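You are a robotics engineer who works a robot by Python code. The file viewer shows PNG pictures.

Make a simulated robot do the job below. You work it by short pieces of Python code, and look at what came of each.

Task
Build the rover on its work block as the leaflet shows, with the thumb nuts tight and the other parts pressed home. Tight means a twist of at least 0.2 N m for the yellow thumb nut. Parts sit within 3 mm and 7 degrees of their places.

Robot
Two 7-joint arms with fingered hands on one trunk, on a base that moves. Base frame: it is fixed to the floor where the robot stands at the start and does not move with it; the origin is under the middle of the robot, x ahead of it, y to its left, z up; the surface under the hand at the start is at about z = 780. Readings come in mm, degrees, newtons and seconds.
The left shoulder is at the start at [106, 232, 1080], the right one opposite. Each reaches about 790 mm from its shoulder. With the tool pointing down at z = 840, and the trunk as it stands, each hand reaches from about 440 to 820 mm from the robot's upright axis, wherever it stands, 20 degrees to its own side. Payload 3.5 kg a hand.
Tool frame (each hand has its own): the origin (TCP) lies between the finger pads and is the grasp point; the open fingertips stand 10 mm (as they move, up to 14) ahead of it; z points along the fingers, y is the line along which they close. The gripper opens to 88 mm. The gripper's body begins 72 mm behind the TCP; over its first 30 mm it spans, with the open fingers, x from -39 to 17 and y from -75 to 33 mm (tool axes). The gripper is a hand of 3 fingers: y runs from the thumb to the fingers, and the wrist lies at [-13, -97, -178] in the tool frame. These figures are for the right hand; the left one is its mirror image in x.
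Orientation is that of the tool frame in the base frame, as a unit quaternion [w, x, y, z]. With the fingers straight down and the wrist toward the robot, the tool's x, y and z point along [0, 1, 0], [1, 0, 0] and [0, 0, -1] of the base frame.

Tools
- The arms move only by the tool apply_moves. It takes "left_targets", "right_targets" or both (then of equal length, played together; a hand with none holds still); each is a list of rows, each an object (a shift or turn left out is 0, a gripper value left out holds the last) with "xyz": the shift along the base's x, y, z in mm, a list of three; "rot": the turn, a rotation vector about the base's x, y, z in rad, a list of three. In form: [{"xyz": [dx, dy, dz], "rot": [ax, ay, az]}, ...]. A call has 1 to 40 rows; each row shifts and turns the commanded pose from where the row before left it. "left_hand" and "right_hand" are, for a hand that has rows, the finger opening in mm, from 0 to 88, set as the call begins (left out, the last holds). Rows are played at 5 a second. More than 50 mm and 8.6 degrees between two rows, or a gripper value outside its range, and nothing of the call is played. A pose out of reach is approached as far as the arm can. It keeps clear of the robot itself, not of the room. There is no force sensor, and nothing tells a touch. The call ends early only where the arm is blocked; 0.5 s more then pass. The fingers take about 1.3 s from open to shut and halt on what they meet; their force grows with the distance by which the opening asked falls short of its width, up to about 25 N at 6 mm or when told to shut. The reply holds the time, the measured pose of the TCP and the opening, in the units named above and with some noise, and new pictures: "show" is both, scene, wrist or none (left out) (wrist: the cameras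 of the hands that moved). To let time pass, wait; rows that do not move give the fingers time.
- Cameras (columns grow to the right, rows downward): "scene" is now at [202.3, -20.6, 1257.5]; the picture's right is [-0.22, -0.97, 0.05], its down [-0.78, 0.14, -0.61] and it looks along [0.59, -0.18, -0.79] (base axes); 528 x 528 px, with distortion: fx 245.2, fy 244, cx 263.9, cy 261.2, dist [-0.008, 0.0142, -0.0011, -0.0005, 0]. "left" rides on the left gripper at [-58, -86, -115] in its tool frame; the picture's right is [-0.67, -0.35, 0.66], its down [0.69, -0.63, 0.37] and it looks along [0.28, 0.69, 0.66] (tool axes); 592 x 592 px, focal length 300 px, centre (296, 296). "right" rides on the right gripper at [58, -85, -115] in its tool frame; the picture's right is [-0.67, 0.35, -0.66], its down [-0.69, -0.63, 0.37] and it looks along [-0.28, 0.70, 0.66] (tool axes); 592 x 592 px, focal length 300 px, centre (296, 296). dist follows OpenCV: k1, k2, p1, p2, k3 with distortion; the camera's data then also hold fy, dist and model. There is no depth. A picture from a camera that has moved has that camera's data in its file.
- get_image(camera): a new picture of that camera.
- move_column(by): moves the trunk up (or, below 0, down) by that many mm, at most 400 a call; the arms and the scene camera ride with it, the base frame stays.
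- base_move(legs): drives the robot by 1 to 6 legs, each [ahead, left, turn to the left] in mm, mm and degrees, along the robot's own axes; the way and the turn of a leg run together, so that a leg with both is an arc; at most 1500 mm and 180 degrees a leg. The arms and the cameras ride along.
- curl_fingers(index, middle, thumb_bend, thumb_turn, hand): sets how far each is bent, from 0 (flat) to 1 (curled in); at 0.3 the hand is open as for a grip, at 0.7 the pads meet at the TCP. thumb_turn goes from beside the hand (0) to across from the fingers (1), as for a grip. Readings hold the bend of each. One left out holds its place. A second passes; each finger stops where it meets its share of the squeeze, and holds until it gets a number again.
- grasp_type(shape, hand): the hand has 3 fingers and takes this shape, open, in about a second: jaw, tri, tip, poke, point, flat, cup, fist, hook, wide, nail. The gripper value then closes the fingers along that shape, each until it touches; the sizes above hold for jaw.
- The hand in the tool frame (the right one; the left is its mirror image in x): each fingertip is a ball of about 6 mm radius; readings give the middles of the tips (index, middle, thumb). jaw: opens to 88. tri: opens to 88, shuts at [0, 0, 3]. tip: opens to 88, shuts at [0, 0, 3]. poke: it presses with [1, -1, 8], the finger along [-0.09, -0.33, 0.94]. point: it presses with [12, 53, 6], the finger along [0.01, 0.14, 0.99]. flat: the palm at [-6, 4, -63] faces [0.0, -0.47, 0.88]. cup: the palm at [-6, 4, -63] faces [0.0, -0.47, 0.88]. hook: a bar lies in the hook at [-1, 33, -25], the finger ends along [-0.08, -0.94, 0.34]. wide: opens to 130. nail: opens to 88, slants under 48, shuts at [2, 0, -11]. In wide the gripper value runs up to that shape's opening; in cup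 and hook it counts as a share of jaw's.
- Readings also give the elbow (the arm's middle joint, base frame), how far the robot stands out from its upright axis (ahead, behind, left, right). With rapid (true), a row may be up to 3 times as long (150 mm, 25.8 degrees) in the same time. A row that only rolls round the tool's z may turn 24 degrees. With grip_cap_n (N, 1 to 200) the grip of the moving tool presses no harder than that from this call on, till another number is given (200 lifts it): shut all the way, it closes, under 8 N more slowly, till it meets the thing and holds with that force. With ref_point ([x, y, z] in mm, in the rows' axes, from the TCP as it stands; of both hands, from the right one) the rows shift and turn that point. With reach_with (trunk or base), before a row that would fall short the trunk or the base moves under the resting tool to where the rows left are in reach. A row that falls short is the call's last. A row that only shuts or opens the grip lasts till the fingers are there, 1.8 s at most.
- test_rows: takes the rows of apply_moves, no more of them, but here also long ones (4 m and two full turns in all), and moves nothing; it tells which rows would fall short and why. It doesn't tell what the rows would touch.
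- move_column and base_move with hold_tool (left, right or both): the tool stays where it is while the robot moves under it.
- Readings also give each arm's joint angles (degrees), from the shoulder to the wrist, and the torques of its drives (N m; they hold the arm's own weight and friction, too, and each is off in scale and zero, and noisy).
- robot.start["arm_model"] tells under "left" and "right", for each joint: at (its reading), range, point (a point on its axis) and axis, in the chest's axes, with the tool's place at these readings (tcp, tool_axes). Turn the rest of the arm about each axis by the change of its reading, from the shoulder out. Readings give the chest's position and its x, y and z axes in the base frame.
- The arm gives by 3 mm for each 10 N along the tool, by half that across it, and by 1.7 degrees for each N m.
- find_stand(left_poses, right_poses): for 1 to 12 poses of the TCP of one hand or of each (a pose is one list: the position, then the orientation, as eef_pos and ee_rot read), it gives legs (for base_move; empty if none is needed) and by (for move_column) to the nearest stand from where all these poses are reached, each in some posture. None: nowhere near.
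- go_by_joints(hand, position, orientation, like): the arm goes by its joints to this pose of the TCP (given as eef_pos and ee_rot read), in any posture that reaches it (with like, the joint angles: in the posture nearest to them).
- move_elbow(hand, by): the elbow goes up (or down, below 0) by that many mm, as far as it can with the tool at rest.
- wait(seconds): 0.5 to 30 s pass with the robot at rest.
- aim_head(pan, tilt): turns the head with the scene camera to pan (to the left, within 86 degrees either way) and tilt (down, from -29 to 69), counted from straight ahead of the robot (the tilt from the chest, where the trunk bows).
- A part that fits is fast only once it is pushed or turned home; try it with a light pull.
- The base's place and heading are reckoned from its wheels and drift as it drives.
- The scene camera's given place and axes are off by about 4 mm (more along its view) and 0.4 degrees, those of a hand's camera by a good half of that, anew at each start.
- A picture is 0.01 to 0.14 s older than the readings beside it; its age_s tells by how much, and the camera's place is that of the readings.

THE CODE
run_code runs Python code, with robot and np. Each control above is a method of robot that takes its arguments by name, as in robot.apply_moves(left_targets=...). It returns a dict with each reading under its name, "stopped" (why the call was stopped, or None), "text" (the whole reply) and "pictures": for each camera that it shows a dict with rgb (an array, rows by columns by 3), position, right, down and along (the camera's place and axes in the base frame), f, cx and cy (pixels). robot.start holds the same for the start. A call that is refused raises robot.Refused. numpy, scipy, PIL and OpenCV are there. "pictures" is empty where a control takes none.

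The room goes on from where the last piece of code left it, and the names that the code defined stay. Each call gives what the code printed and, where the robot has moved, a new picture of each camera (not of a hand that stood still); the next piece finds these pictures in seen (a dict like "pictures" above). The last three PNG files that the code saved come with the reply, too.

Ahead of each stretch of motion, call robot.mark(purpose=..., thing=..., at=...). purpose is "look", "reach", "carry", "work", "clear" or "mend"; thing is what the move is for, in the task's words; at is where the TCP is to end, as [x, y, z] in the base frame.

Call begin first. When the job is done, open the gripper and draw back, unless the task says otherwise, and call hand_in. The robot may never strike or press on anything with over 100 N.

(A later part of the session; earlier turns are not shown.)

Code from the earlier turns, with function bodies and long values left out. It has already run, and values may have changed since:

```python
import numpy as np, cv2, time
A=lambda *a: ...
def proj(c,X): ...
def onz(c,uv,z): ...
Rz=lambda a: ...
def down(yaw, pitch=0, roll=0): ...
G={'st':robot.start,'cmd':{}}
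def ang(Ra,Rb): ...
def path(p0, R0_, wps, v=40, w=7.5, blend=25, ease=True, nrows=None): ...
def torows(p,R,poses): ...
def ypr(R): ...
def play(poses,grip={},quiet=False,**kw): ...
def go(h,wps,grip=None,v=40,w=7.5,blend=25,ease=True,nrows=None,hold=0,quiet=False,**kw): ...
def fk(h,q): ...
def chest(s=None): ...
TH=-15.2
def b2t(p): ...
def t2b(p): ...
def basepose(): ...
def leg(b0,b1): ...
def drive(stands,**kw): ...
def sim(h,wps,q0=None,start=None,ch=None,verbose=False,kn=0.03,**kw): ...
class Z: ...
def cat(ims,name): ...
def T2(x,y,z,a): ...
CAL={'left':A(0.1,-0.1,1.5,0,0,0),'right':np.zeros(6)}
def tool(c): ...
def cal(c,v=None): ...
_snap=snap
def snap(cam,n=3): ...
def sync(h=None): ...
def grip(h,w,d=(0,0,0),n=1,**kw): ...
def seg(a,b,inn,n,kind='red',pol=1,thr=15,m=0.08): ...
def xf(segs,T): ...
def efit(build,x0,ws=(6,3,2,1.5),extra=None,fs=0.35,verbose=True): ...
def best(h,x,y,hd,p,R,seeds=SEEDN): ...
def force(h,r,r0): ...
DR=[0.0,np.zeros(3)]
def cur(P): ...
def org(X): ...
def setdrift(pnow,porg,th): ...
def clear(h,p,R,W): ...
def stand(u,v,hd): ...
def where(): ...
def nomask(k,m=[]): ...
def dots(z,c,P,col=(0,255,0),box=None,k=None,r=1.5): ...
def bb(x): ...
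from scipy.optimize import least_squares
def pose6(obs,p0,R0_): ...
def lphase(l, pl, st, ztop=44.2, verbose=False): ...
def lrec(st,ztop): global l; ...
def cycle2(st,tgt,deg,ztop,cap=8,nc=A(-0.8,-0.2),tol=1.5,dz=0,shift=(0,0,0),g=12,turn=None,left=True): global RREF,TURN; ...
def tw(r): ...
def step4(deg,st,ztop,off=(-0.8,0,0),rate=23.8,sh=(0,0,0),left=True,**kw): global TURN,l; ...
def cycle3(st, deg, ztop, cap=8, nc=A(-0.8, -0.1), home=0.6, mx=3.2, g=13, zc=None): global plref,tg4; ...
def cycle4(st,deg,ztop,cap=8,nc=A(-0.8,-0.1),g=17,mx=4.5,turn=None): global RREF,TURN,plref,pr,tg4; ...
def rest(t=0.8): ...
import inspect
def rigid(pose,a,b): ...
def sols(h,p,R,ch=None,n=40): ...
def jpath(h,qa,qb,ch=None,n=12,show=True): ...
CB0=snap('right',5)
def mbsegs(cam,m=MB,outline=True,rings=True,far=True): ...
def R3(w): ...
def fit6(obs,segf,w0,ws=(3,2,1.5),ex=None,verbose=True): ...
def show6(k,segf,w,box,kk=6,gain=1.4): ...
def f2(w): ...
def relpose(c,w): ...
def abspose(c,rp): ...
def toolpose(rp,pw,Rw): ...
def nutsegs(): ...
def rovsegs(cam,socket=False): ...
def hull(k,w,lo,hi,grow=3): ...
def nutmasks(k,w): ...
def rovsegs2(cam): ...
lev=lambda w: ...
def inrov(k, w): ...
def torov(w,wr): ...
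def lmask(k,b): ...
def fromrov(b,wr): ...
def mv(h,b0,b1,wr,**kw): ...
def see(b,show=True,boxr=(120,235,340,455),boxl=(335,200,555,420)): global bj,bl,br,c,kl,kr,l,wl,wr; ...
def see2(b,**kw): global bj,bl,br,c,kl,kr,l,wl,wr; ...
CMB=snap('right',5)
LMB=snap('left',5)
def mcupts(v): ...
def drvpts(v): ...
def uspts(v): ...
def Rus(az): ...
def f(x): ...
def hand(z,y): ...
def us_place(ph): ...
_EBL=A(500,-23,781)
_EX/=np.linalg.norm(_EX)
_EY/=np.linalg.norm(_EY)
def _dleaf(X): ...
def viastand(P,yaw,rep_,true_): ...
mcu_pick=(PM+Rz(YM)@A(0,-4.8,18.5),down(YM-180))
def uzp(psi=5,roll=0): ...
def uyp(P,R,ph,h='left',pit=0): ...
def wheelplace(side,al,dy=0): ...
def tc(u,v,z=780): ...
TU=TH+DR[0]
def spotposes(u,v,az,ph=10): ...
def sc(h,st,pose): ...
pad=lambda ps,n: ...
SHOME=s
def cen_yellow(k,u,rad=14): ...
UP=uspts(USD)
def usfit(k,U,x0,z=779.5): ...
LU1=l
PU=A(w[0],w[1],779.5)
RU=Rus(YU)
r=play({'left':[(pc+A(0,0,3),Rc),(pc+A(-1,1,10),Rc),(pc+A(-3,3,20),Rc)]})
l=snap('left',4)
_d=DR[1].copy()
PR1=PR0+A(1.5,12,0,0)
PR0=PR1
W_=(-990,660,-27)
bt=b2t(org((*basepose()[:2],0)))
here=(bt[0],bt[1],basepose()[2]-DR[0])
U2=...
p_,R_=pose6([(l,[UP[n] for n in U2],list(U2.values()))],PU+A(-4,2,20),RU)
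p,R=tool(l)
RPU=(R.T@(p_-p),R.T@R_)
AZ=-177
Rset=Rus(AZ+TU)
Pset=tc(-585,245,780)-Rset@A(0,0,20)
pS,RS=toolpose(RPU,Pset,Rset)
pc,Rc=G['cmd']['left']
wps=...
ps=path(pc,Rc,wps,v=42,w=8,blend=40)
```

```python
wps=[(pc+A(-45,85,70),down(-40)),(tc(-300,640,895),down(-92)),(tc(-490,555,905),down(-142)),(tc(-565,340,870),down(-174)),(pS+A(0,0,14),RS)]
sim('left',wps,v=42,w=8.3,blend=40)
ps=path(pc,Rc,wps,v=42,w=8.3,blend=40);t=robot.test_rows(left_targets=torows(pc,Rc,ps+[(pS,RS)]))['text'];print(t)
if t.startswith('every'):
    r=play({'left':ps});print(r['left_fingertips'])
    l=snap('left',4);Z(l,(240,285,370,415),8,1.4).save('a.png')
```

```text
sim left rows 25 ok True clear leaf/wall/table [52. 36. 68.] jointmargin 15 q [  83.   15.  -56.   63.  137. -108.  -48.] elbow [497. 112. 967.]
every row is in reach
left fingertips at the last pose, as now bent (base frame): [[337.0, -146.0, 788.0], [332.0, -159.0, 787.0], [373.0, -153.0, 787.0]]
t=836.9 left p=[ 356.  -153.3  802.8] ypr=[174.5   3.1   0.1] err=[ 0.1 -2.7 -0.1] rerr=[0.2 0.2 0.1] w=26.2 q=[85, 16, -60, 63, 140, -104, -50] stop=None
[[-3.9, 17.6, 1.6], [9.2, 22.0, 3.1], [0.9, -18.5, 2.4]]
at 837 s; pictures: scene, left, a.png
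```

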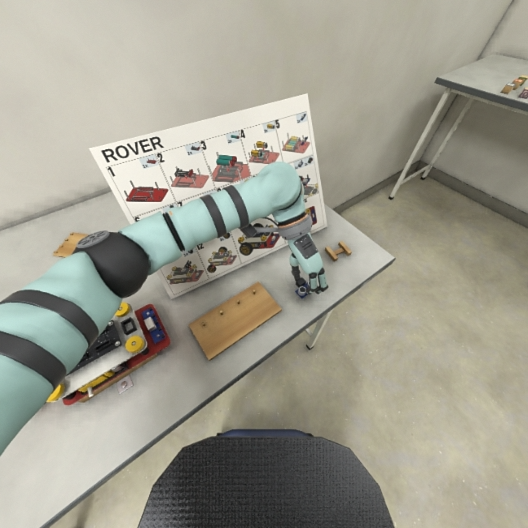

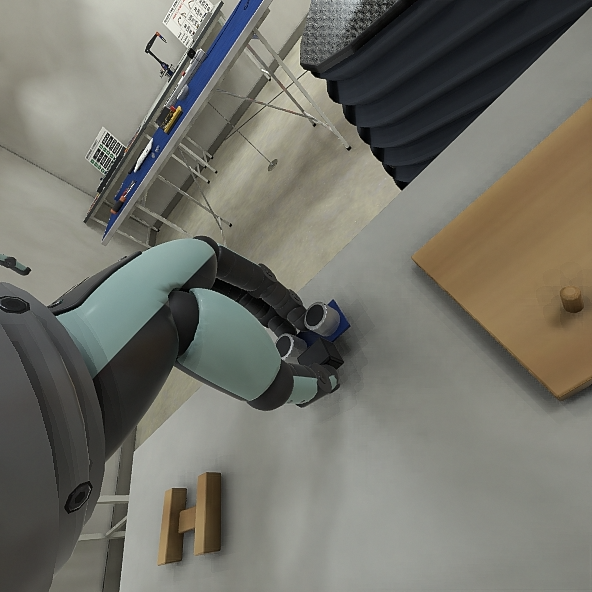

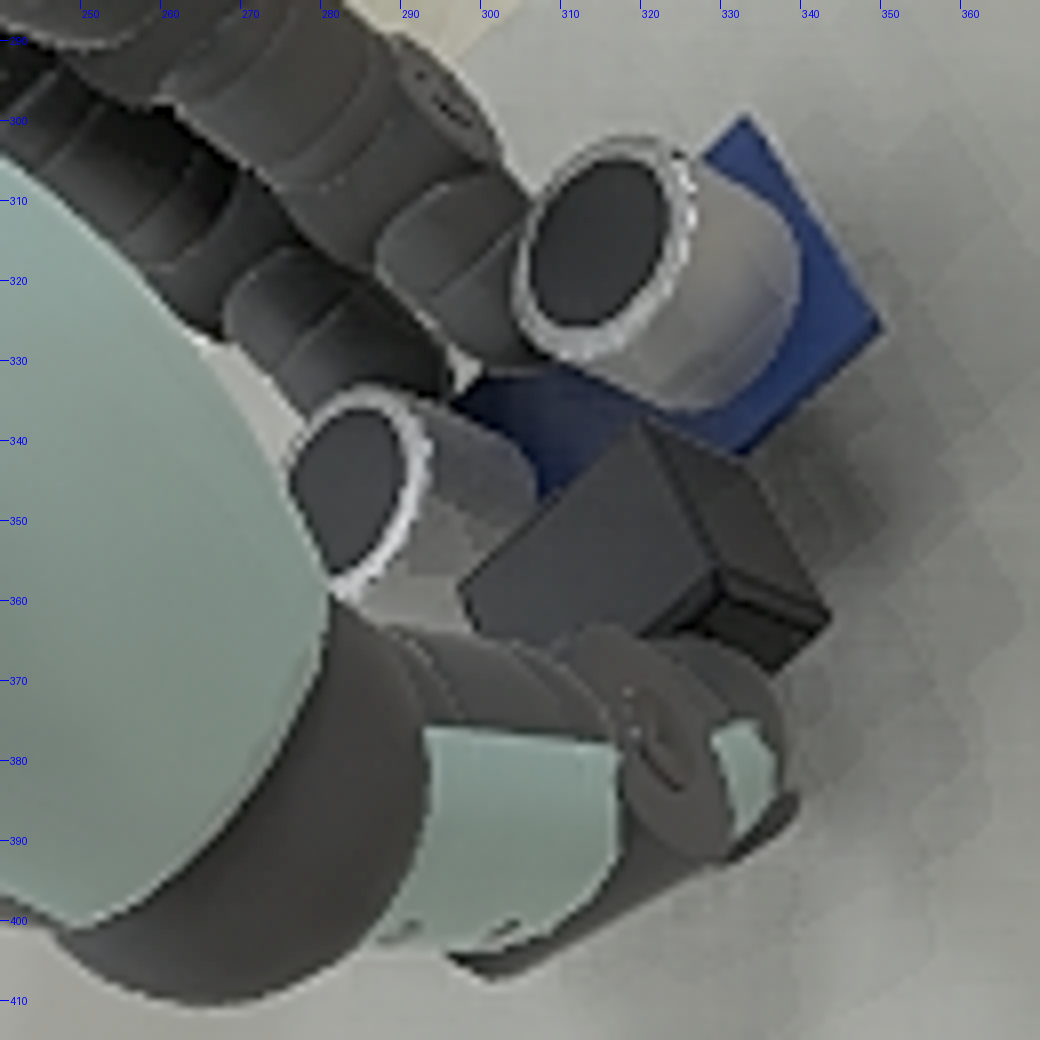

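```python
pc,Rc=G['cmd']['left'];R0s=G['st']
r=play({'left':[(pc+A(0,0,-5),Rc),(pc+A(0,0,-10),Rc),(pc+A(0,0,-12),Rc)]});print(force('left',r,R0s))
b=basepose();pLt=A(b[0],b[1],0)+Rz(b[2])@A(450,200,930);RLt=down(b[2]-79)
def driveclear(stands,hs,n=6):
    # hs: {hand:(p,R,q)} in the present frame
    b0=basepose();cp,cR=chest();b=b0;out={h:np.full(3,1e9) for h in hs};ax=1e9
    for s_ in stands:
        lg=leg(b,s_)
        for f in np.linspace(0,1,n+1):
            th=np.radians(lg[2]*f);V=np.eye(2)*f if abs(th)<1e-6 else np.array([[np.sin(th),-(1-np.cos(th))],[1-np.cos(th),np.sin(th)]])/th*f
            d=Rz(b[2])@np.r_[V@A(lg[:2]),0];bb=(b[0]+d[0],b[1]+d[1],b[2]+lg[2]*f);Q=Rz(bb[2]-b0[2]);T=lambda X:(A(X)-A(b0[0],b0[1],0))@Q.T+A(bb[0],bb[1],0)
            t=b2t(org((bb[0],bb[1],0)));row=[t[:2].round(),round(bb[2]-DR[0]),'edge',round(np.linalg.norm([max(-657-t[0],0),max(-t[1],0)])),'leg',round(np.hypot(t[0]+595,t[1]-58))]
            for h,(p,R,q) in hs.items():
                W=fk(h,q)[2]@cR.T+cp;cl_=clear(h,T(p),Q@R,T(W));out[h]=np.minimum(out[h],cl_);row+=[h,cl_.round()]
            print(*row)
        b=s_
qL=sim('left',[(pc+A(0,0,30),Rc),(pLt,RLt)])
legs=[stand(-985,250,-5),stand(-920,-195,47)]
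driveclear(legs,{'left':(pLt,RLt,qL),'right':(*G['cmd']['right'],A(G['st']['right_joint angles']))},n=4)
print('floor things',[b2t(org(onz(l,u,0))).round()[:2] for u in ((273,165),(348,148),(315,126),(226,226))])
```

```text
t=837.9 left p=[ 355.1 -152.3  791.4] ypr=[174.6   3.1   0.2] err=[-0.7 -1.8  0.6] rerr=[0.  0.2 0.2] w=26.2 q=[84, 16, -60, 63, 138, -104, -51] stop=None
[-0.1 -0.  -1.2]
sim left rows 11 ok True clear leaf/wall/table [ 55. 348.  74.] jointmargin 23 q [ 63.  82. -37. 119. 133. -77.  -9.] elbow [ 595.  422. 1067.]
[-923.  576.] -50 edge 266 leg 613 left [ 75. 348. 195.] right [456. 875. 329.]
[-962.  501.] -39 edge 305 leg 575 left [105. 396. 195.] right [407. 794. 296.]
[-986.  419.] -27 edge 329 leg 533 left [131. 448. 195.] right [355. 686. 277.]
[-994.  335.] -16 edge 337 leg 485 left [158. 504. 195.] right [299. 573. 277.]
[-985.  250.] -5 edge 328 leg 435 left [185. 555. 195.] right [240. 459. 280.]
[-985.  250.] -5 edge 328 leg 435 left [185. 555. 195.] right [240. 459. 280.]
[-1008.   136.] 8 edge 351 leg 420 left [257. 649. 195.] right [212. 385. 283.]
[-1004.    20.] 21 edge 347 leg 411 left [320. 734. 213.] right [179. 317. 268.]
[-974.  -92.] 34 edge 330 leg 408 left [374. 804. 248.] right [142. 257. 241.]
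[-920. -195.] 47 edge 327 leg 412 left [414. 857. 284.] right [101. 209. 214.]
floor things [array([-2828.,    63.]), array([-2147.,   480.]), array([-2699.,   462.]), array([-2760.,  -541.])]
at 838 s; pictures: scene, left
```

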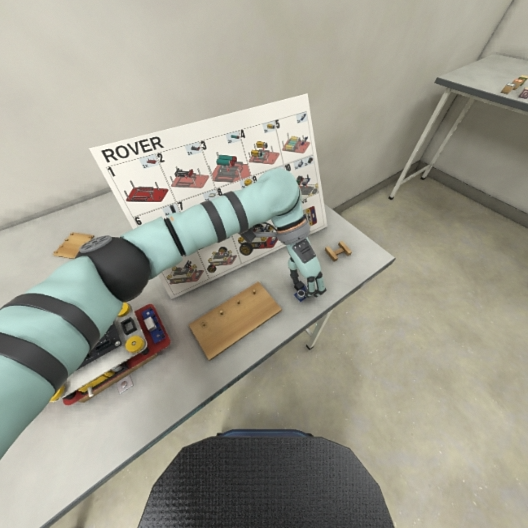

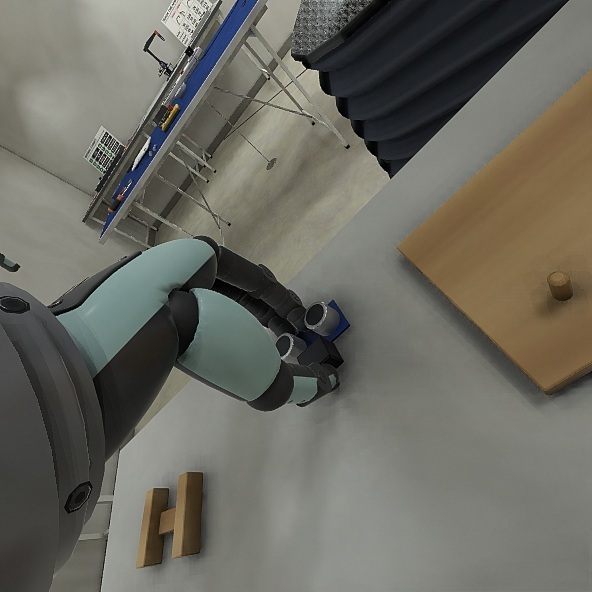

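```python
pc,Rc=G['cmd']['left']
robot.mark(purpose='clear',thing='ultrasonic sensor',at=list(map(float,pLt.round(0))))
ps=[(pc,Rc)]*3+[(pc+A(0,0,6),Rc),(pc+A(0,0,20),Rc)]
r=play({'left':ps},{'left':42},quiet=True)
LU3=snap('left',3)
pc,Rc=G['cmd']['left']
r=go('left',[(pc+A(5,10,35),Rc),(pLt,RLt)],v=40,w=8)
SU=snap('scene',3)
driveclear([stand(-920,-195,47)],{'left':(pLt,RLt,A(G['st']['left_joint angles'])),'right':(*G['cmd']['right'],A(G['st']['right_joint angles']))},n=6)
cat([Z(LU3,(270,280,410,420),5,1.3).im,Z(SU,(260,250,360,350),7,1.3).im],'a.png')
```

```text
t=843.3 left p=[531.9  62.9 928.8] ypr=[-123.    -0.2    0.2] err=[-0.9 -0.6 -1.2] rerr=[ 0.  -0.2 -0. ] w=41.7 q=[68, 84, -43, 120, 134, -73, -10] stop=None
[-923.  576.] -50 edge 266 leg 613 left [ 75. 351. 195.] right [456. 875. 329.]
[-1016.   466.] -34 edge 359 leg 586 left [151. 464. 195.] right [418. 789. 303.]
[-1075.   333.] -18 edge 418 leg 553 left [220. 582. 195.] right [372. 668. 291.]
[-1095.   190.] -1 edge 438 leg 517 left [286. 683. 198.] right [318. 540. 296.]
[-1074.    47.] 15 edge 417 leg 479 left [343. 759. 223.] right [254. 414. 296.]
[-1014.   -85.] 31 edge 367 leg 443 left [387. 819. 257.] right [181. 301. 260.]
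[-920. -195.] 47 edge 327 leg 412 left [414. 857. 284.] right [101. 209. 214.]
at 843 s; pictures: scene, left, a.png
```

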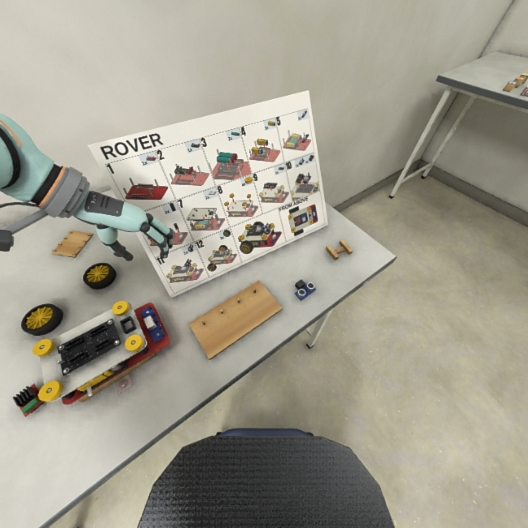

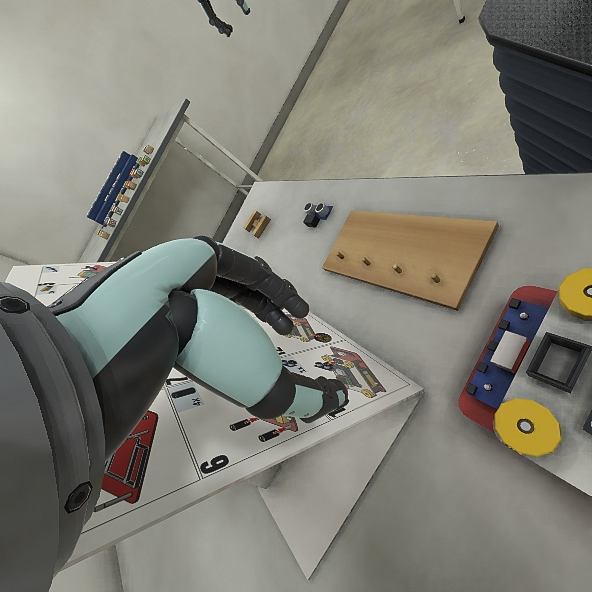

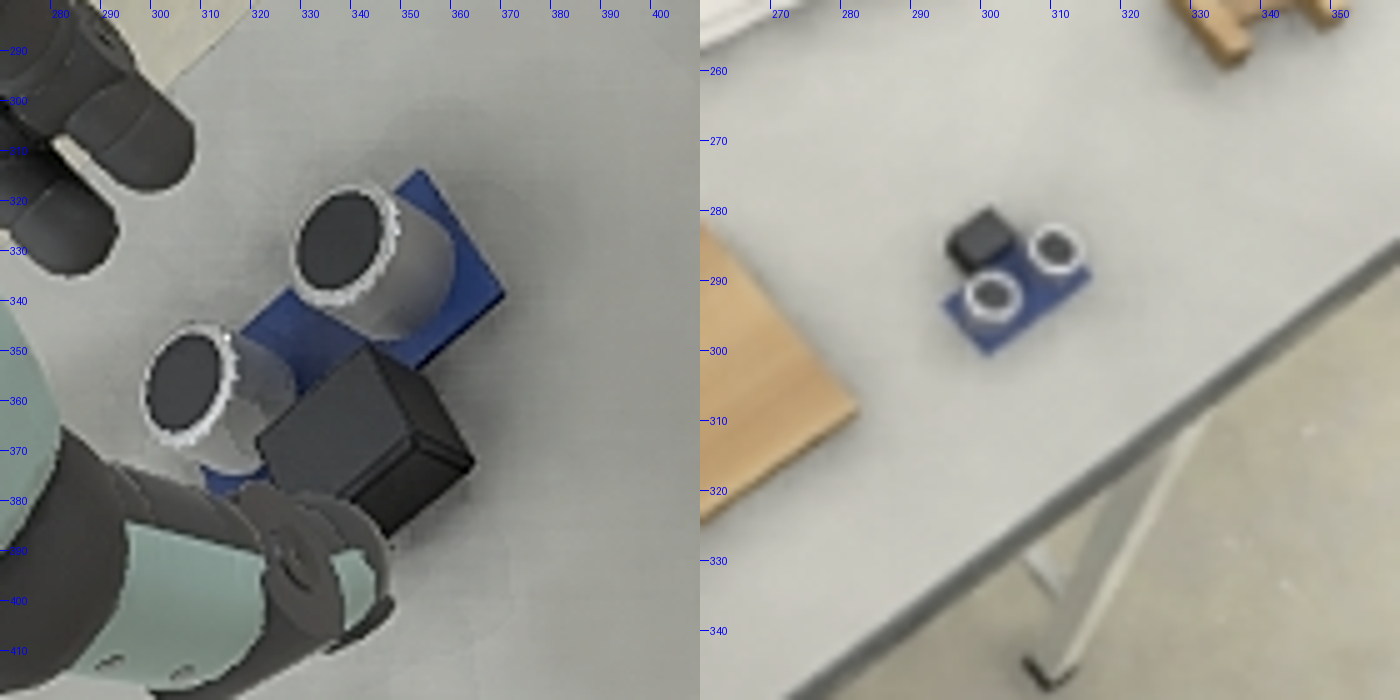

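```python
print([b2t(org(onz(SU,u,z_))).round()[:2] for u,z_ in (((390,197),0),((437,79),780),((528,103),780))])
ok=min(-b2t(org(onz(SU,u,z_)))[1] for u,z_ in (((390,197),0),((437,79),780),((528,103),780)))>750
if ok:
    robot.mark(purpose='reach',thing='microcontroller module',at=list(map(float,mcu_pick[0].round(0))))
    r=drive([stand(-920,-195,47)]);where()
    s=snap('scene',4);c=snap('right',4)
```

```text
[array([  -54., -1210.]), array([  -29., -1099.]), array([ -422., -1141.])]
base [ -69.8 -535.1   48.1] t 848.0 stop None out [497.0, 255.0, 569.0, 606.0]
table-frame stand [-936. -204.] 42.2
at 848 s; pictures: scene, right, left
```

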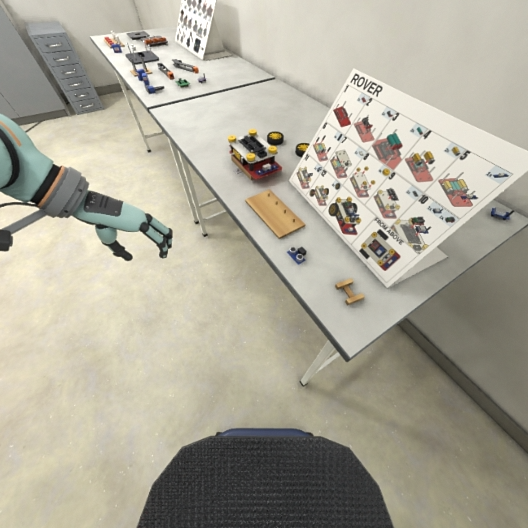

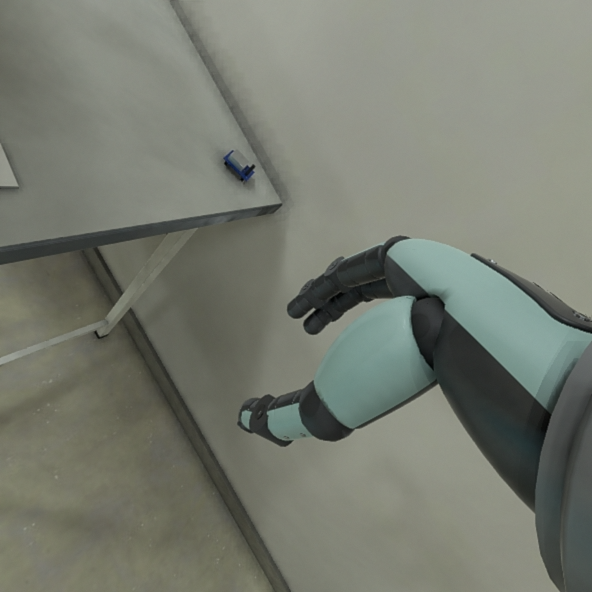

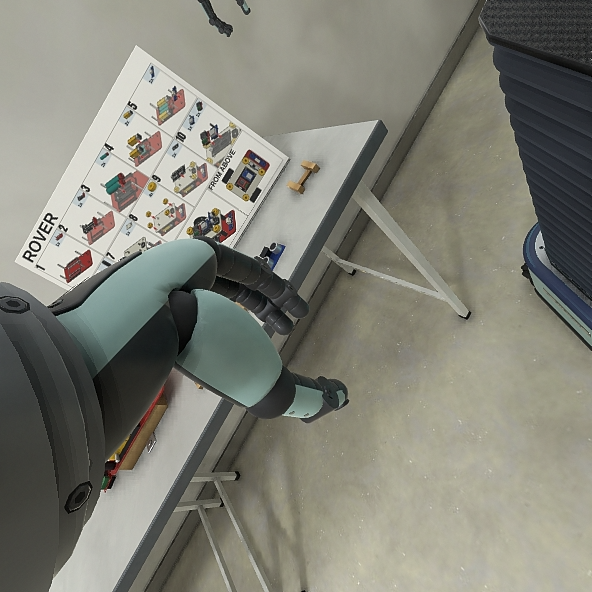

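```python
c1=onz(c,(282.5,203),780);c2=onz(s,(349,357.5),780);print(c1,c2,np.linalg.norm(c1-c2),b2t(org(c1)),b2t(org(c2)))
th=np.degrees(np.arctan2(*(c1-c2)[1::-1]))-TH;setdrift(c1,t2b((0,0,780)),th);where();TU=TH+DR[0]
Z(c,(215,140,265,190),18,1.5).save('a.png')
z=Z(s,(280,50,528,370),3,1.1);dots(z,s,A([cur(_EBL+a*_EX+b*_EY) for a in (0,214,428) for b in (0,150,307)]),(255,0,0),box=(280,50),k=3,r=3);z.save('b.png')
```

```text
[ 907.28 -499.05  780.  ] [ 262.76 -396.37  780.  ] 652.6501409950722 [ 21.81  -9.33 780.  ] [-630.83  -12.7   780.  ]
drift 6.1 [49.3 15.   0. ]
table-frame stand [-959. -189.] 42.0
at 848 s; pictures: a.png, b.png
```

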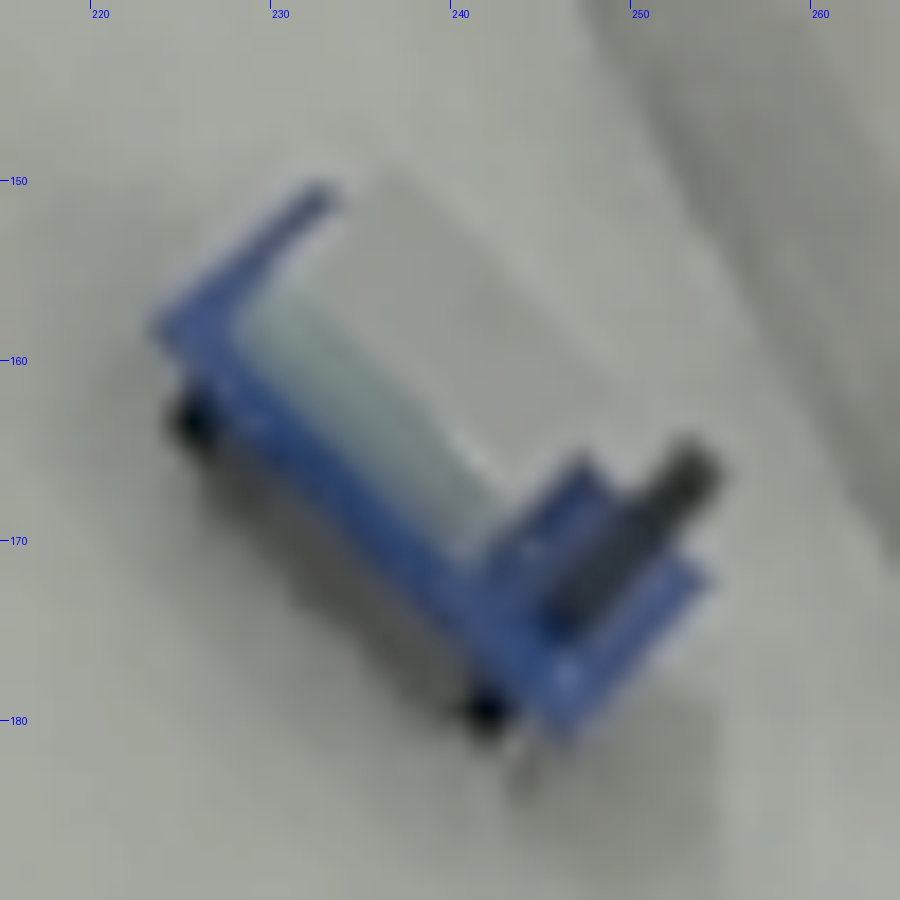

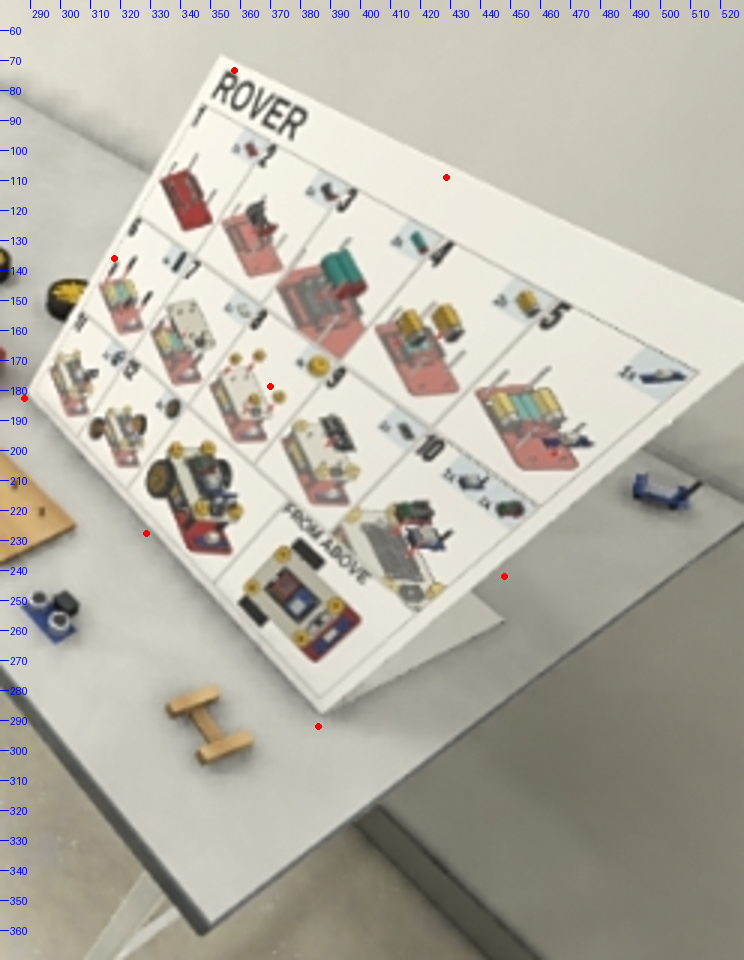

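```python
MCU=A(13.9,20,9.1,9.8,-15.9,6.3,17.2,6.1,13,29);MP=mcupts(MCU)
def modfit(k,Pts,U,x0,z=780):
    s_=least_squares(lambda w:np.concatenate([proj(k,A(w[0],w[1],z)+Rz(w[2])@A(Pts[n]))-A(u) for n,u in U.items()]),x0);print(s_.x.round(1),np.abs(s_.fun).max().round(1));return s_.x
w=modfit(c,MP,{'b1':(223.3,158),'b0':(232.8,149.8),'b3':(246.2,181),'b2':(254.7,172.3),'an':(253.8,165.8)},(860,-440,198))
PM=A(w[0],w[1],780);YM=w[2];print(b2t(org(PM)))
def mcugrip(P,yaw,dz=0): R=down(yaw-180);return P+Rz(yaw)@A(0,-4.8,9.1+9.3+dz)+R[:,0]*1.9,R
pg,Rg=mcugrip(PM,YM);pc,Rc=G['cmd']['right']
wps=[(pg+A(-25,-35,85),Rg),(pg+A(0,0,42),Rg),(pg,Rg)]
sim('right',wps,verbose=True)
print(robot.test_rows(right_targets=torows(pc,Rc,path(pc,Rc,wps)))['text'])
```

```text
[ 859.1 -433.5  198.3] 0.6
[-57.88  57.14 780.  ]
[ 626. -597.  926.] [13. -0. -0.] True [ 36. 134. -52. 114.  95. -33.  69.] [139. 233. 232.] [ 339. -782. 1249.]
[ 652. -580.  920.] [14. -0. -0.] True [ 35. 127. -47. 108.  96. -39.  67.] [113. 210. 217.] [ 364. -783. 1223.]
[ 684. -559.  914.] [15. -0. -0.] True [ 35. 117. -40.  99.  97. -48.  65.] [ 85. 182. 199.] [ 394. -781. 1181.]
[ 716. -538.  907.] [15. -0. -0.] True [ 37. 105. -33.  89.  95. -59.  61.] [ 64. 154. 183.] [ 421. -772. 1129.]
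[ 748. -517.  901.] [16. -0. -0.] True [ 44.  93. -30.  78.  92. -68.  56.] [ 55. 126. 170.] [ 444. -747. 1081.]
[ 780. -496.  894.] [17. -0. -0.] True [ 53.  83. -31.  65.  88. -72.  49.] [ 63.  97. 160.] [ 461. -706. 1051.]
[ 813. -475.  887.] [18. -0. -0.] True [ 64.  74. -31.  48.  84. -72.  38.] [ 83.  69. 152.] [ 472. -652. 1038.]
[ 838. -453.  872.] [18. -0. -0.] True [ 77.  62. -32.  22.  79. -66.  22.] [ 74.  48. 137.] [ 474. -576. 1045.]
[ 853. -433.  844.] [18. -0.  0.] False [ 81.  55. -34.  10.  77. -60.  15.] [ 44.  36. 109.] [ 467. -536. 1042.]
[ 857. -427.  816.] [18. -0.  0.] False [ 96.  43. -39.   5.  81. -50.  -8.] [-6. 33. 81.] [ 436. -456. 1086.]
[ 857. -427.  798.] [18. -0.  0.] False [ 88.  46. -44.   5.  89. -50.  -2.] [-30.  33.  63.] [ 448. -481. 1049.]
sim right rows 11 ok False clear leaf/wall/table [-30.  33.  63.] jointmargin 3 q [ 88.  46. -44.   5.  89. -50.  -2.] elbow [ 448. -481. 1049.]
right hand would fall short: row 9, 10 (row 9: the arm is stretched; short by 29.0 mm and 0.0 degrees; the last pose is in reach with the trunk moved by -50.0 mm; with reach_with the robot looks for a place from which the rows are in reach)
right fingertips at the last pose, as now bent (base frame): [[885.0, -415.0, 797.0], [890.0, -428.0, 797.0], [827.0, -440.0, 797.0]]
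at 848 s; pictures: scene
```

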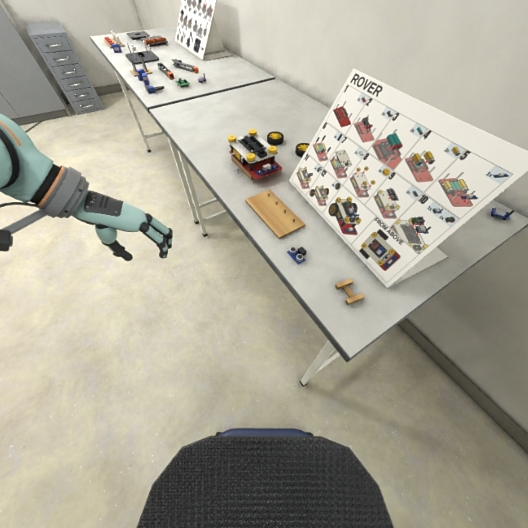

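```python
st_=(-860,-235,47)
print(sc('right',st_,(pg,Rg)),best('right',*stand(*st_),pg,Rg))
driveclear([stand(*st_)],{'left':(*G['cmd']['left'],A(G['st']['left_joint angles'])),'right':(*G['cmd']['right'],A(G['st']['right_joint angles']))},n=2)
r=drive([stand(*st_)]);where()
c=snap('right',4);u=proj(c,PM+A(0,0,12));box=(int(u[0])-35,int(u[1])-35,int(u[0])+35,int(u[1])+35);z=Z(c,box,14,1.5);dots(z,c,A([PM+Rz(YM)@A(v) for v in MP.values()]),(255,0,0),box=box[:2],k=14,r=2);z.save('a.png')
```

```text
(40, [57, 72, -42, 60, 75, -63, 59]) (40, np.float64(57.663323917859174), array([103.,  33.,  63.]), 349, array([ 57.,  72., -42.,  60.,  75., -63.,  59.]), array([ 569., -673., 1010.]))
[-959. -189.] 42 edge 357 leg 440 left [409. 853. 279.] right [153. 246. 241.]
[-910. -213.] 44 edge 331 leg 416 left [382. 825. 261.] right [141. 199. 237.]
[-860. -235.] 47 edge 311 leg 395 left [355. 796. 244.] right [137. 153. 232.]
Traceback (most recent call last):
  File "code11", line 12, in drive
    r=robot.base_move(legs=legs,**kw); G['st']=r; LOG.append(r); sync()
                                                                 ~~~~^^
  File "code21", line 21, in sync
    for k in ([h] if h else ['left','right']): G['cmd'][k]=now(k)
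                                                           ~~~^^^
  File "code21", line 16, in now
    c=dict(robot.get_image(camera=h)['pictures'][h]);c['cam']=h;return tool(c)
                                                                       ~~~~^^^
  File "code21", line 8, in tool
    h=c['cam'];R=camR(c)@MR[h].T;return c['position']-R@MP[h],R
                                                        ~~^^^
KeyError: 'left'
at 850 s; pictures: scene, right, left
```

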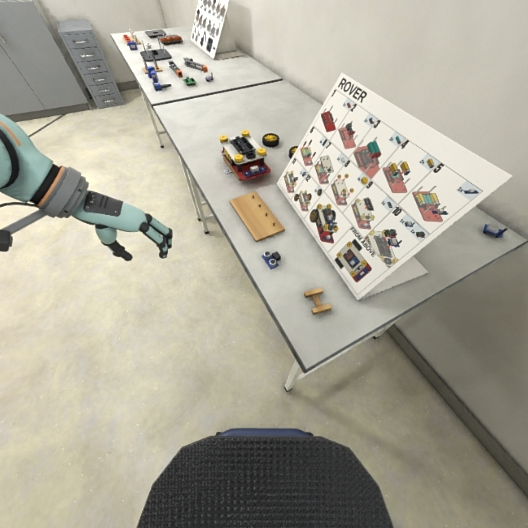

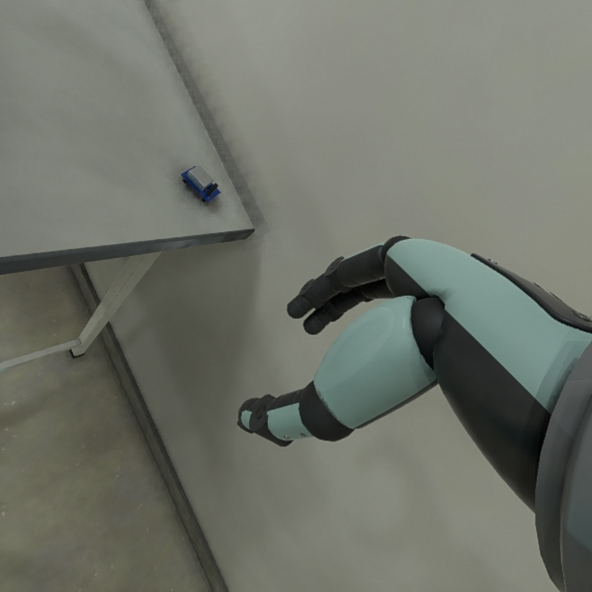

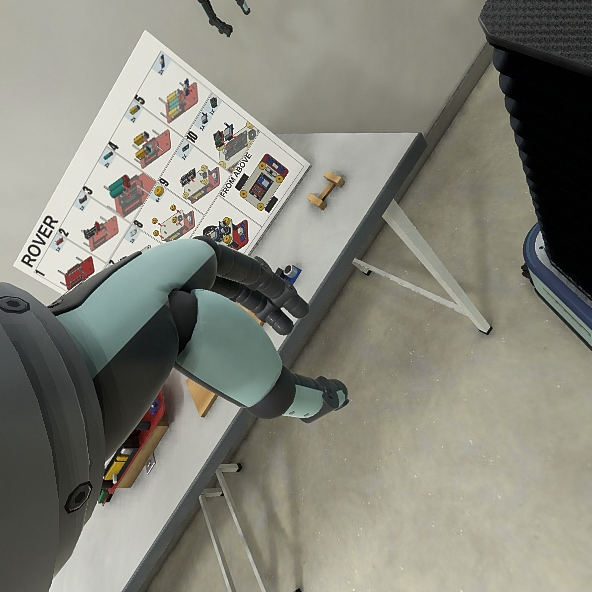

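```python
MCP=MP
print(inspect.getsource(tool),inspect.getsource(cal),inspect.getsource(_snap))
for k in (CB0,CMB,LU1,LMB): print(k['cam'],k.get('tcp'))
import types
used=set()
def names(co):
    s=set(co.co_names)
    for k in co.co_consts:
        if isinstance(k,types.CodeType): s|=names(k)
    return s
for n,f in list(globals().items()):
    if isinstance(f,types.FunctionType) and f.__globals__ is globals(): used|=names(f.__code__)
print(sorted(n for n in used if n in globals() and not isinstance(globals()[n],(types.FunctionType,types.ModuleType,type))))
```

```text
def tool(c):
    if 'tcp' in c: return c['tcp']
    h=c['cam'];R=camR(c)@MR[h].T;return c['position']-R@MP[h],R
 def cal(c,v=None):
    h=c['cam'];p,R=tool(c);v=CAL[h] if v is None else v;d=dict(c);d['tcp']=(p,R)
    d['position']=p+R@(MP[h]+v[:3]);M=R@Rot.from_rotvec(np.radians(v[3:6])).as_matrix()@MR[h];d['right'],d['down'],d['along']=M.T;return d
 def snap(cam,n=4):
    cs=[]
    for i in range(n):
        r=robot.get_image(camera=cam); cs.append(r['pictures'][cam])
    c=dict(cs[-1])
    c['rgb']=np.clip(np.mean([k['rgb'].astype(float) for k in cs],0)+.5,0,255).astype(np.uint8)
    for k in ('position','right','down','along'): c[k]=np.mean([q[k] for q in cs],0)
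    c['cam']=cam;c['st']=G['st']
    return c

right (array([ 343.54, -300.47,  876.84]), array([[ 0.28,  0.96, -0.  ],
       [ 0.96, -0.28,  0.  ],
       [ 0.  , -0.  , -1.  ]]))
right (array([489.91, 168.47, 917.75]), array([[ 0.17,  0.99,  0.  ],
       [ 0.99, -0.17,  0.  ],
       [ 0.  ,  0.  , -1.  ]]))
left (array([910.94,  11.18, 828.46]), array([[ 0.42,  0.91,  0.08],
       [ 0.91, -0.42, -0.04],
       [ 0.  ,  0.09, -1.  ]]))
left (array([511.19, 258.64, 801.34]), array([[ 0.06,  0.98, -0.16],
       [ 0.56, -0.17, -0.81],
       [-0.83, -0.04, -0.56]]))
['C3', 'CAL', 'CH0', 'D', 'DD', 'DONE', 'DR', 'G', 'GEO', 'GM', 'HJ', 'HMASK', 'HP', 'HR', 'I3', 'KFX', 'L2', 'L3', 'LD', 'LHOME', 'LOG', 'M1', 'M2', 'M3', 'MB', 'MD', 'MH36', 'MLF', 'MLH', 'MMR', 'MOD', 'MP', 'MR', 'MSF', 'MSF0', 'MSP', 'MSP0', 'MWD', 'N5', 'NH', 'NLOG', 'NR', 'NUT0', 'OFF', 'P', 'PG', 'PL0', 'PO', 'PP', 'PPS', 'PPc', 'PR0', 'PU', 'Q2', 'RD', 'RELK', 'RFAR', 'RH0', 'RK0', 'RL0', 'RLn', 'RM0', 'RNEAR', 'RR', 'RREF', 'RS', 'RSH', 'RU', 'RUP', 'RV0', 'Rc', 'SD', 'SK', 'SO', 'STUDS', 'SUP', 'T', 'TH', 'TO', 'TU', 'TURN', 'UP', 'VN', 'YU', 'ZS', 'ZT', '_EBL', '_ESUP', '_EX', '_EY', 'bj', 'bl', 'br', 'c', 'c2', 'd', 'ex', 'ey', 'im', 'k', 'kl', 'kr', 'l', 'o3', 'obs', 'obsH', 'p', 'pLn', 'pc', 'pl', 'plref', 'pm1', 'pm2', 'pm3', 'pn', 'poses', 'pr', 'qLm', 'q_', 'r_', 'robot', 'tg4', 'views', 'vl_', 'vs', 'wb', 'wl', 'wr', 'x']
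at 850 s; pictures: none, as the robot has not moved
```

```python
MP={k['cam']:k['tcp'][1].T@(k['position']-k['tcp'][0])-CAL[k['cam']][:3] for k in (CB0,LU1)};print(MP,[k['tcp'][1].T@(k['position']-k['tcp'][0])-CAL[k['cam']][:3] for k in (CMB,LMB)])
sync();where();print(G['st']['stopped'],G['st']['right_eef_pos'],G['cmd']['right'][0])
c=snap('right',4);u=proj(c,PM+A(0,0,12));box=(int(u[0])-35,int(u[1])-35,int(u[0])+35,int(u[1])+35);z=Z(c,box,14,1.5);dots(z,c,A([PM+Rz(YM)@A(v) for v in MCP.values()]),(255,0,0),box=box[:2],k=14,r=2);z.save('a.png')
```

```text
{'right': array([  58. ,  -85.5, -114.7]), 'left': array([ -58. ,  -85.5, -114.7])} [array([  58. ,  -85.5, -114.7]), array([ -58. ,  -85.5, -114.7])]
table-frame stand [-861. -233.] 46.8
None [708.8, -610.2, 929.7] [ 706.62 -610.15  929.78]
at 850 s; pictures: a.png
```

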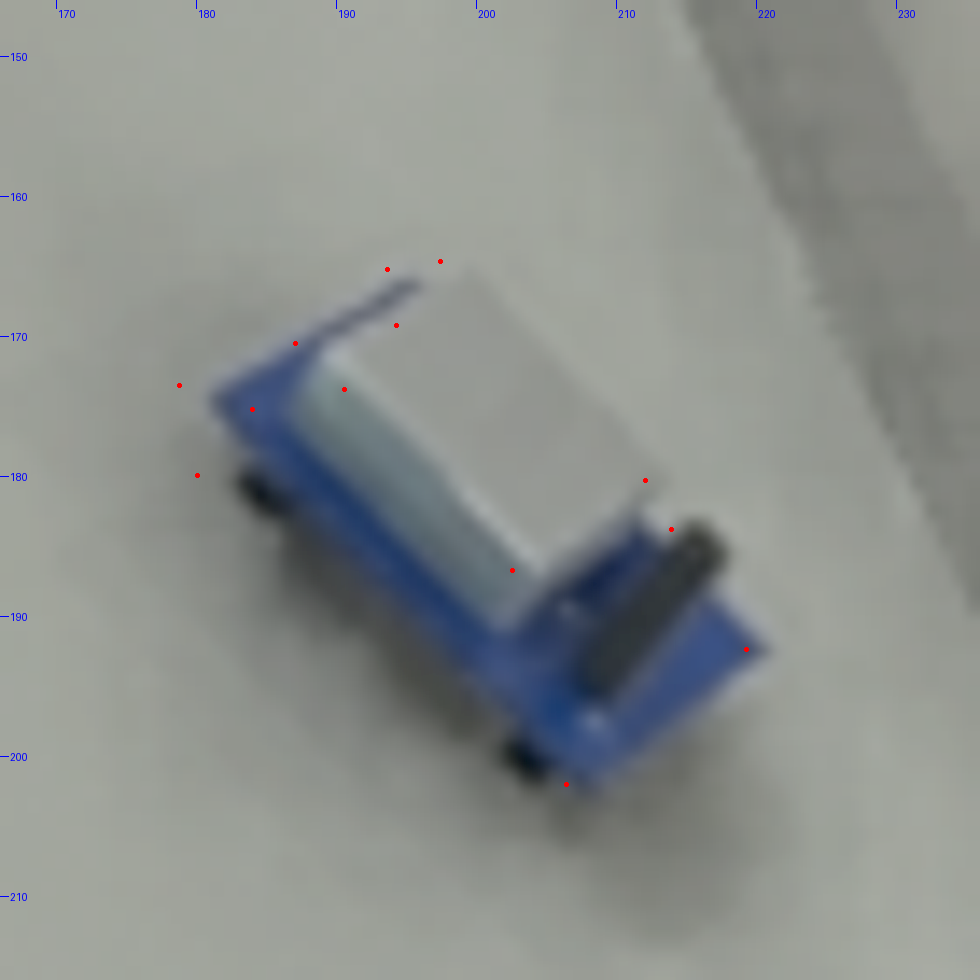

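```python
w=modfit(c,MCP,{'b1':(181,174.3),'b0':(195.7,165.8),'b3':(208,202),'b2':(220.8,192.3),'an':(216,185)},(860,-435,198))
PM=A(w[0],w[1],780);YM=w[2];pg,Rg=mcugrip(PM,YM,0.5)
wps=[(pg+A(-20,-30,80),Rg),(pg+A(0,0,38),Rg)]
sim('right',wps)
robot.mark(purpose='reach',thing='microcontroller module',at=list(map(float,pg.round(0))))
r=go('right',wps,grip=34,v=32,grip_cap_n=10)
c=snap('right',5);CM1=c;u=proj(c,PM+A(0,0,12));box=(int(u[0])-50,int(u[1])-50,int(u[0])+50,int(u[1])+50);z=Z(c,box,11,1.5);dots(z,c,A([PM+Rz(YM)@A(v) for v in MCP.values()]),(255,0,0),box=box[:2],k=11,r=2);z.save('a.png')
```

```text
[ 861.2 -434.4  198.4] 0.7
sim right rows 9 ok True clear leaf/wall/table [ 83.  31. 102.] jointmargin 12 q [ 58.  71. -33.  60.  75. -72.  57.] elbow [ 568. -674. 1012.]
t=852.7 right p=[ 859.8 -427.5  837.9] ypr=[18.4  0.1 -0.1] err=[0.7 0.6 1. ] rerr=[-0.1 -0.1 -0. ] w=34.7 q=[57, 72, -32, 62, 76, -73, 58] stop=None
at 853 s; pictures: scene, right, a.png
```

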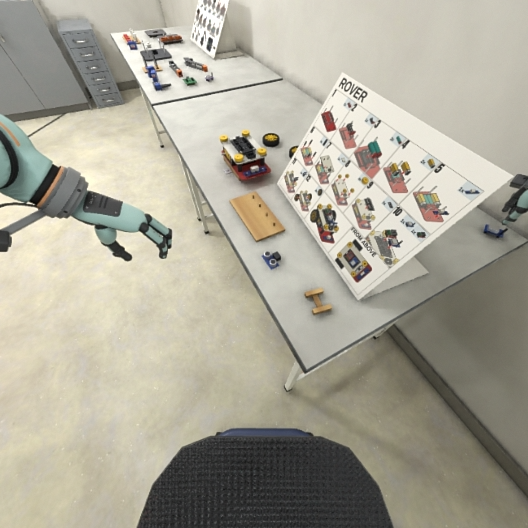

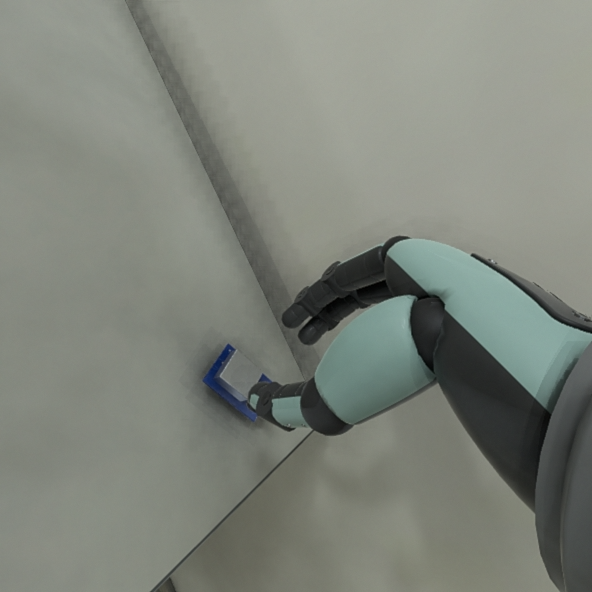

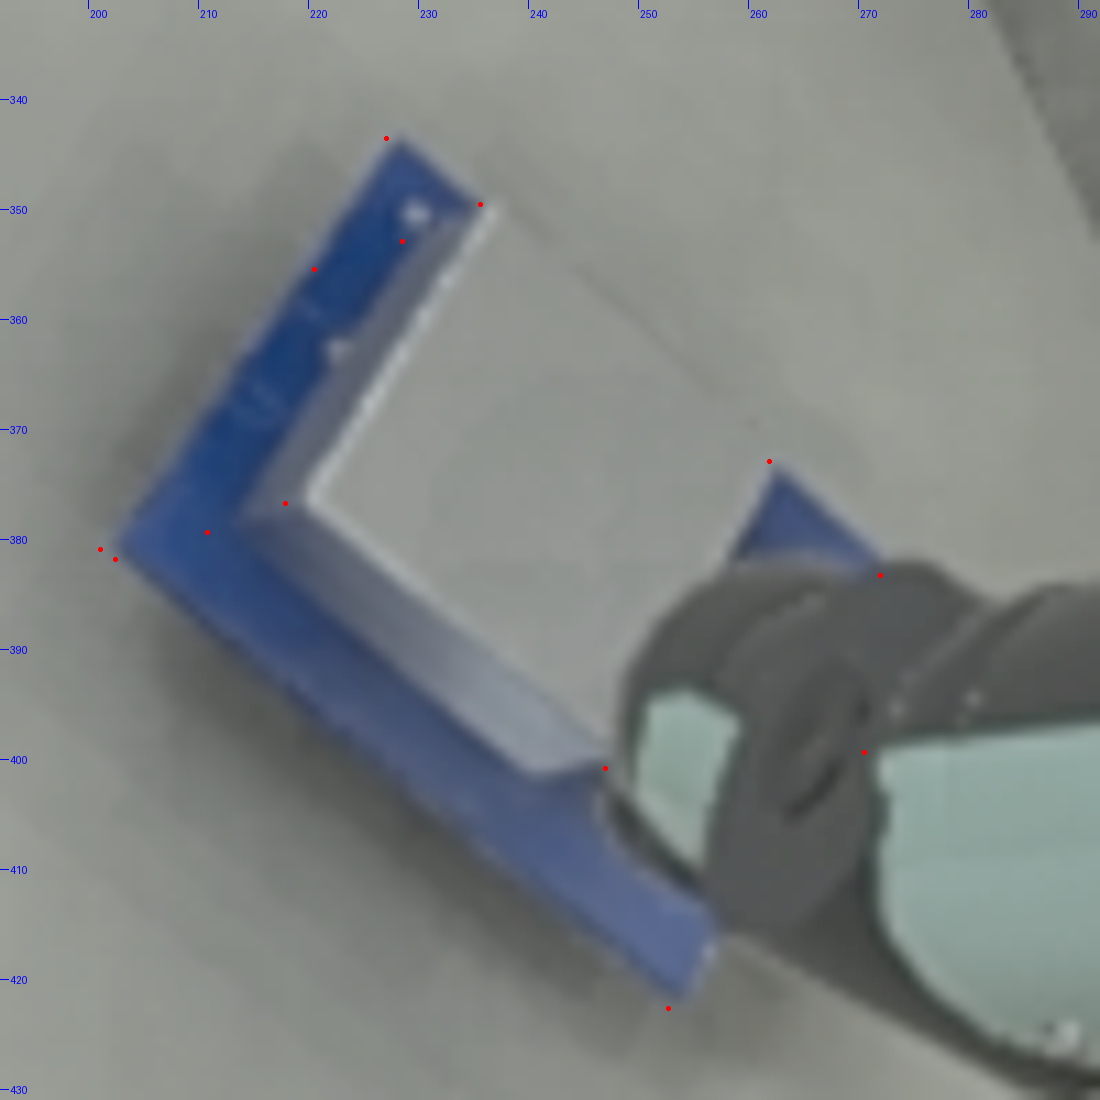

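```python
MC=dict(a=13.9,b=20,t=1.6,cx=9.6,y0=-15.6,y1=6.0,h=8.1)
def outline(cam,a,b,t,kind,thr,ns=(14,10)):
    o=[]
    for p0,p1,inn,vis,n in (((a,-b),(a,b),(-1,0,0),cam[0]>a,ns[0]),((-a,-b),(-a,b),(1,0,0),cam[0]<-a,ns[0]),((-a,b),(a,b),(0,-1,0),cam[1]>b,ns[1]),((-a,-b),(a,-b),(0,1,0),cam[1]<-b,ns[1])):
        z=-t if vis else 0;o.append(seg((*p0,z),(*p1,z),inn,n,kind,1,thr,m=0.07))
    return o
def boxon(cam,x0,x1,y0,y1,h,kind,thr,n=7,pol=-1):
    o=[]
    for p0,p1,inn,vis in (((x1,y0),(x1,y1),(-1,0,0),cam[0]>x1),((x0,y0),(x0,y1),(1,0,0),cam[0]<x0),((x0,y1),(x1,y1),(0,-1,0),cam[1]>y1),((x0,y0),(x1,y0),(0,1,0),cam[1]<y0)):
        z=0 if vis else h;o.append(seg((*p0,z),(*p1,z),inn,n,kind,pol,thr,m=0.1))
    return o
def mcusegs(cam,m=None):
    m=m or MC;return outline(cam,m['a'],m['b'],m['t'],'blue',12)+boxon(cam,-m['cx'],m['cx'],m['y0'],m['y1'],m['h'],'blue',12)
MT=[[(246,400),(250,386),(258,380),(280,379),(320,380),(320,440),(280,435),(256,415)]]
k=nomask(c,MT)
wm=fit6([k],mcusegs,(PM[0],PM[1],789.1,YM,0,0),ex=lambda w:np.r_[w[4:6]*4,(w[2]-789.1)*1])
cm=R3(wm).T@(k['position']-wm[:3])
x=efit(lambda w:[(k,xf(mcusegs(cm,dict(MC,a=w[3],b=w[4],cx=w[5],y0=w[6],y1=w[7],h=w[8])),T2(w[0],w[1],789.1,w[2])))],np.r_[wm[:2],wm[3],13.9,20,9.6,-15.6,6,8.1],ws=(2,1.5),extra=lambda w:[(w[8]-8)*1])
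show6(k,mcusegs,wm,(190,330,290,430),10,1.5).save('a.png')
```

```text
fit [ 862.55 -434.88  788.96  198.62   -0.01    0.  ] n 40 / 76 med 0.22 sd [0.15 0.07 0.26 0.23 0.07 0.07]
fit [ 862.41 -434.85  198.57   13.75   19.89    9.93  -16.15    6.13    8.  ] n 40 / 76 med 0.06 sd [0.07 0.1  0.21 0.06 0.11 0.15 0.13 0.24 0.3 ]
at 853 s; pictures: a.png
```

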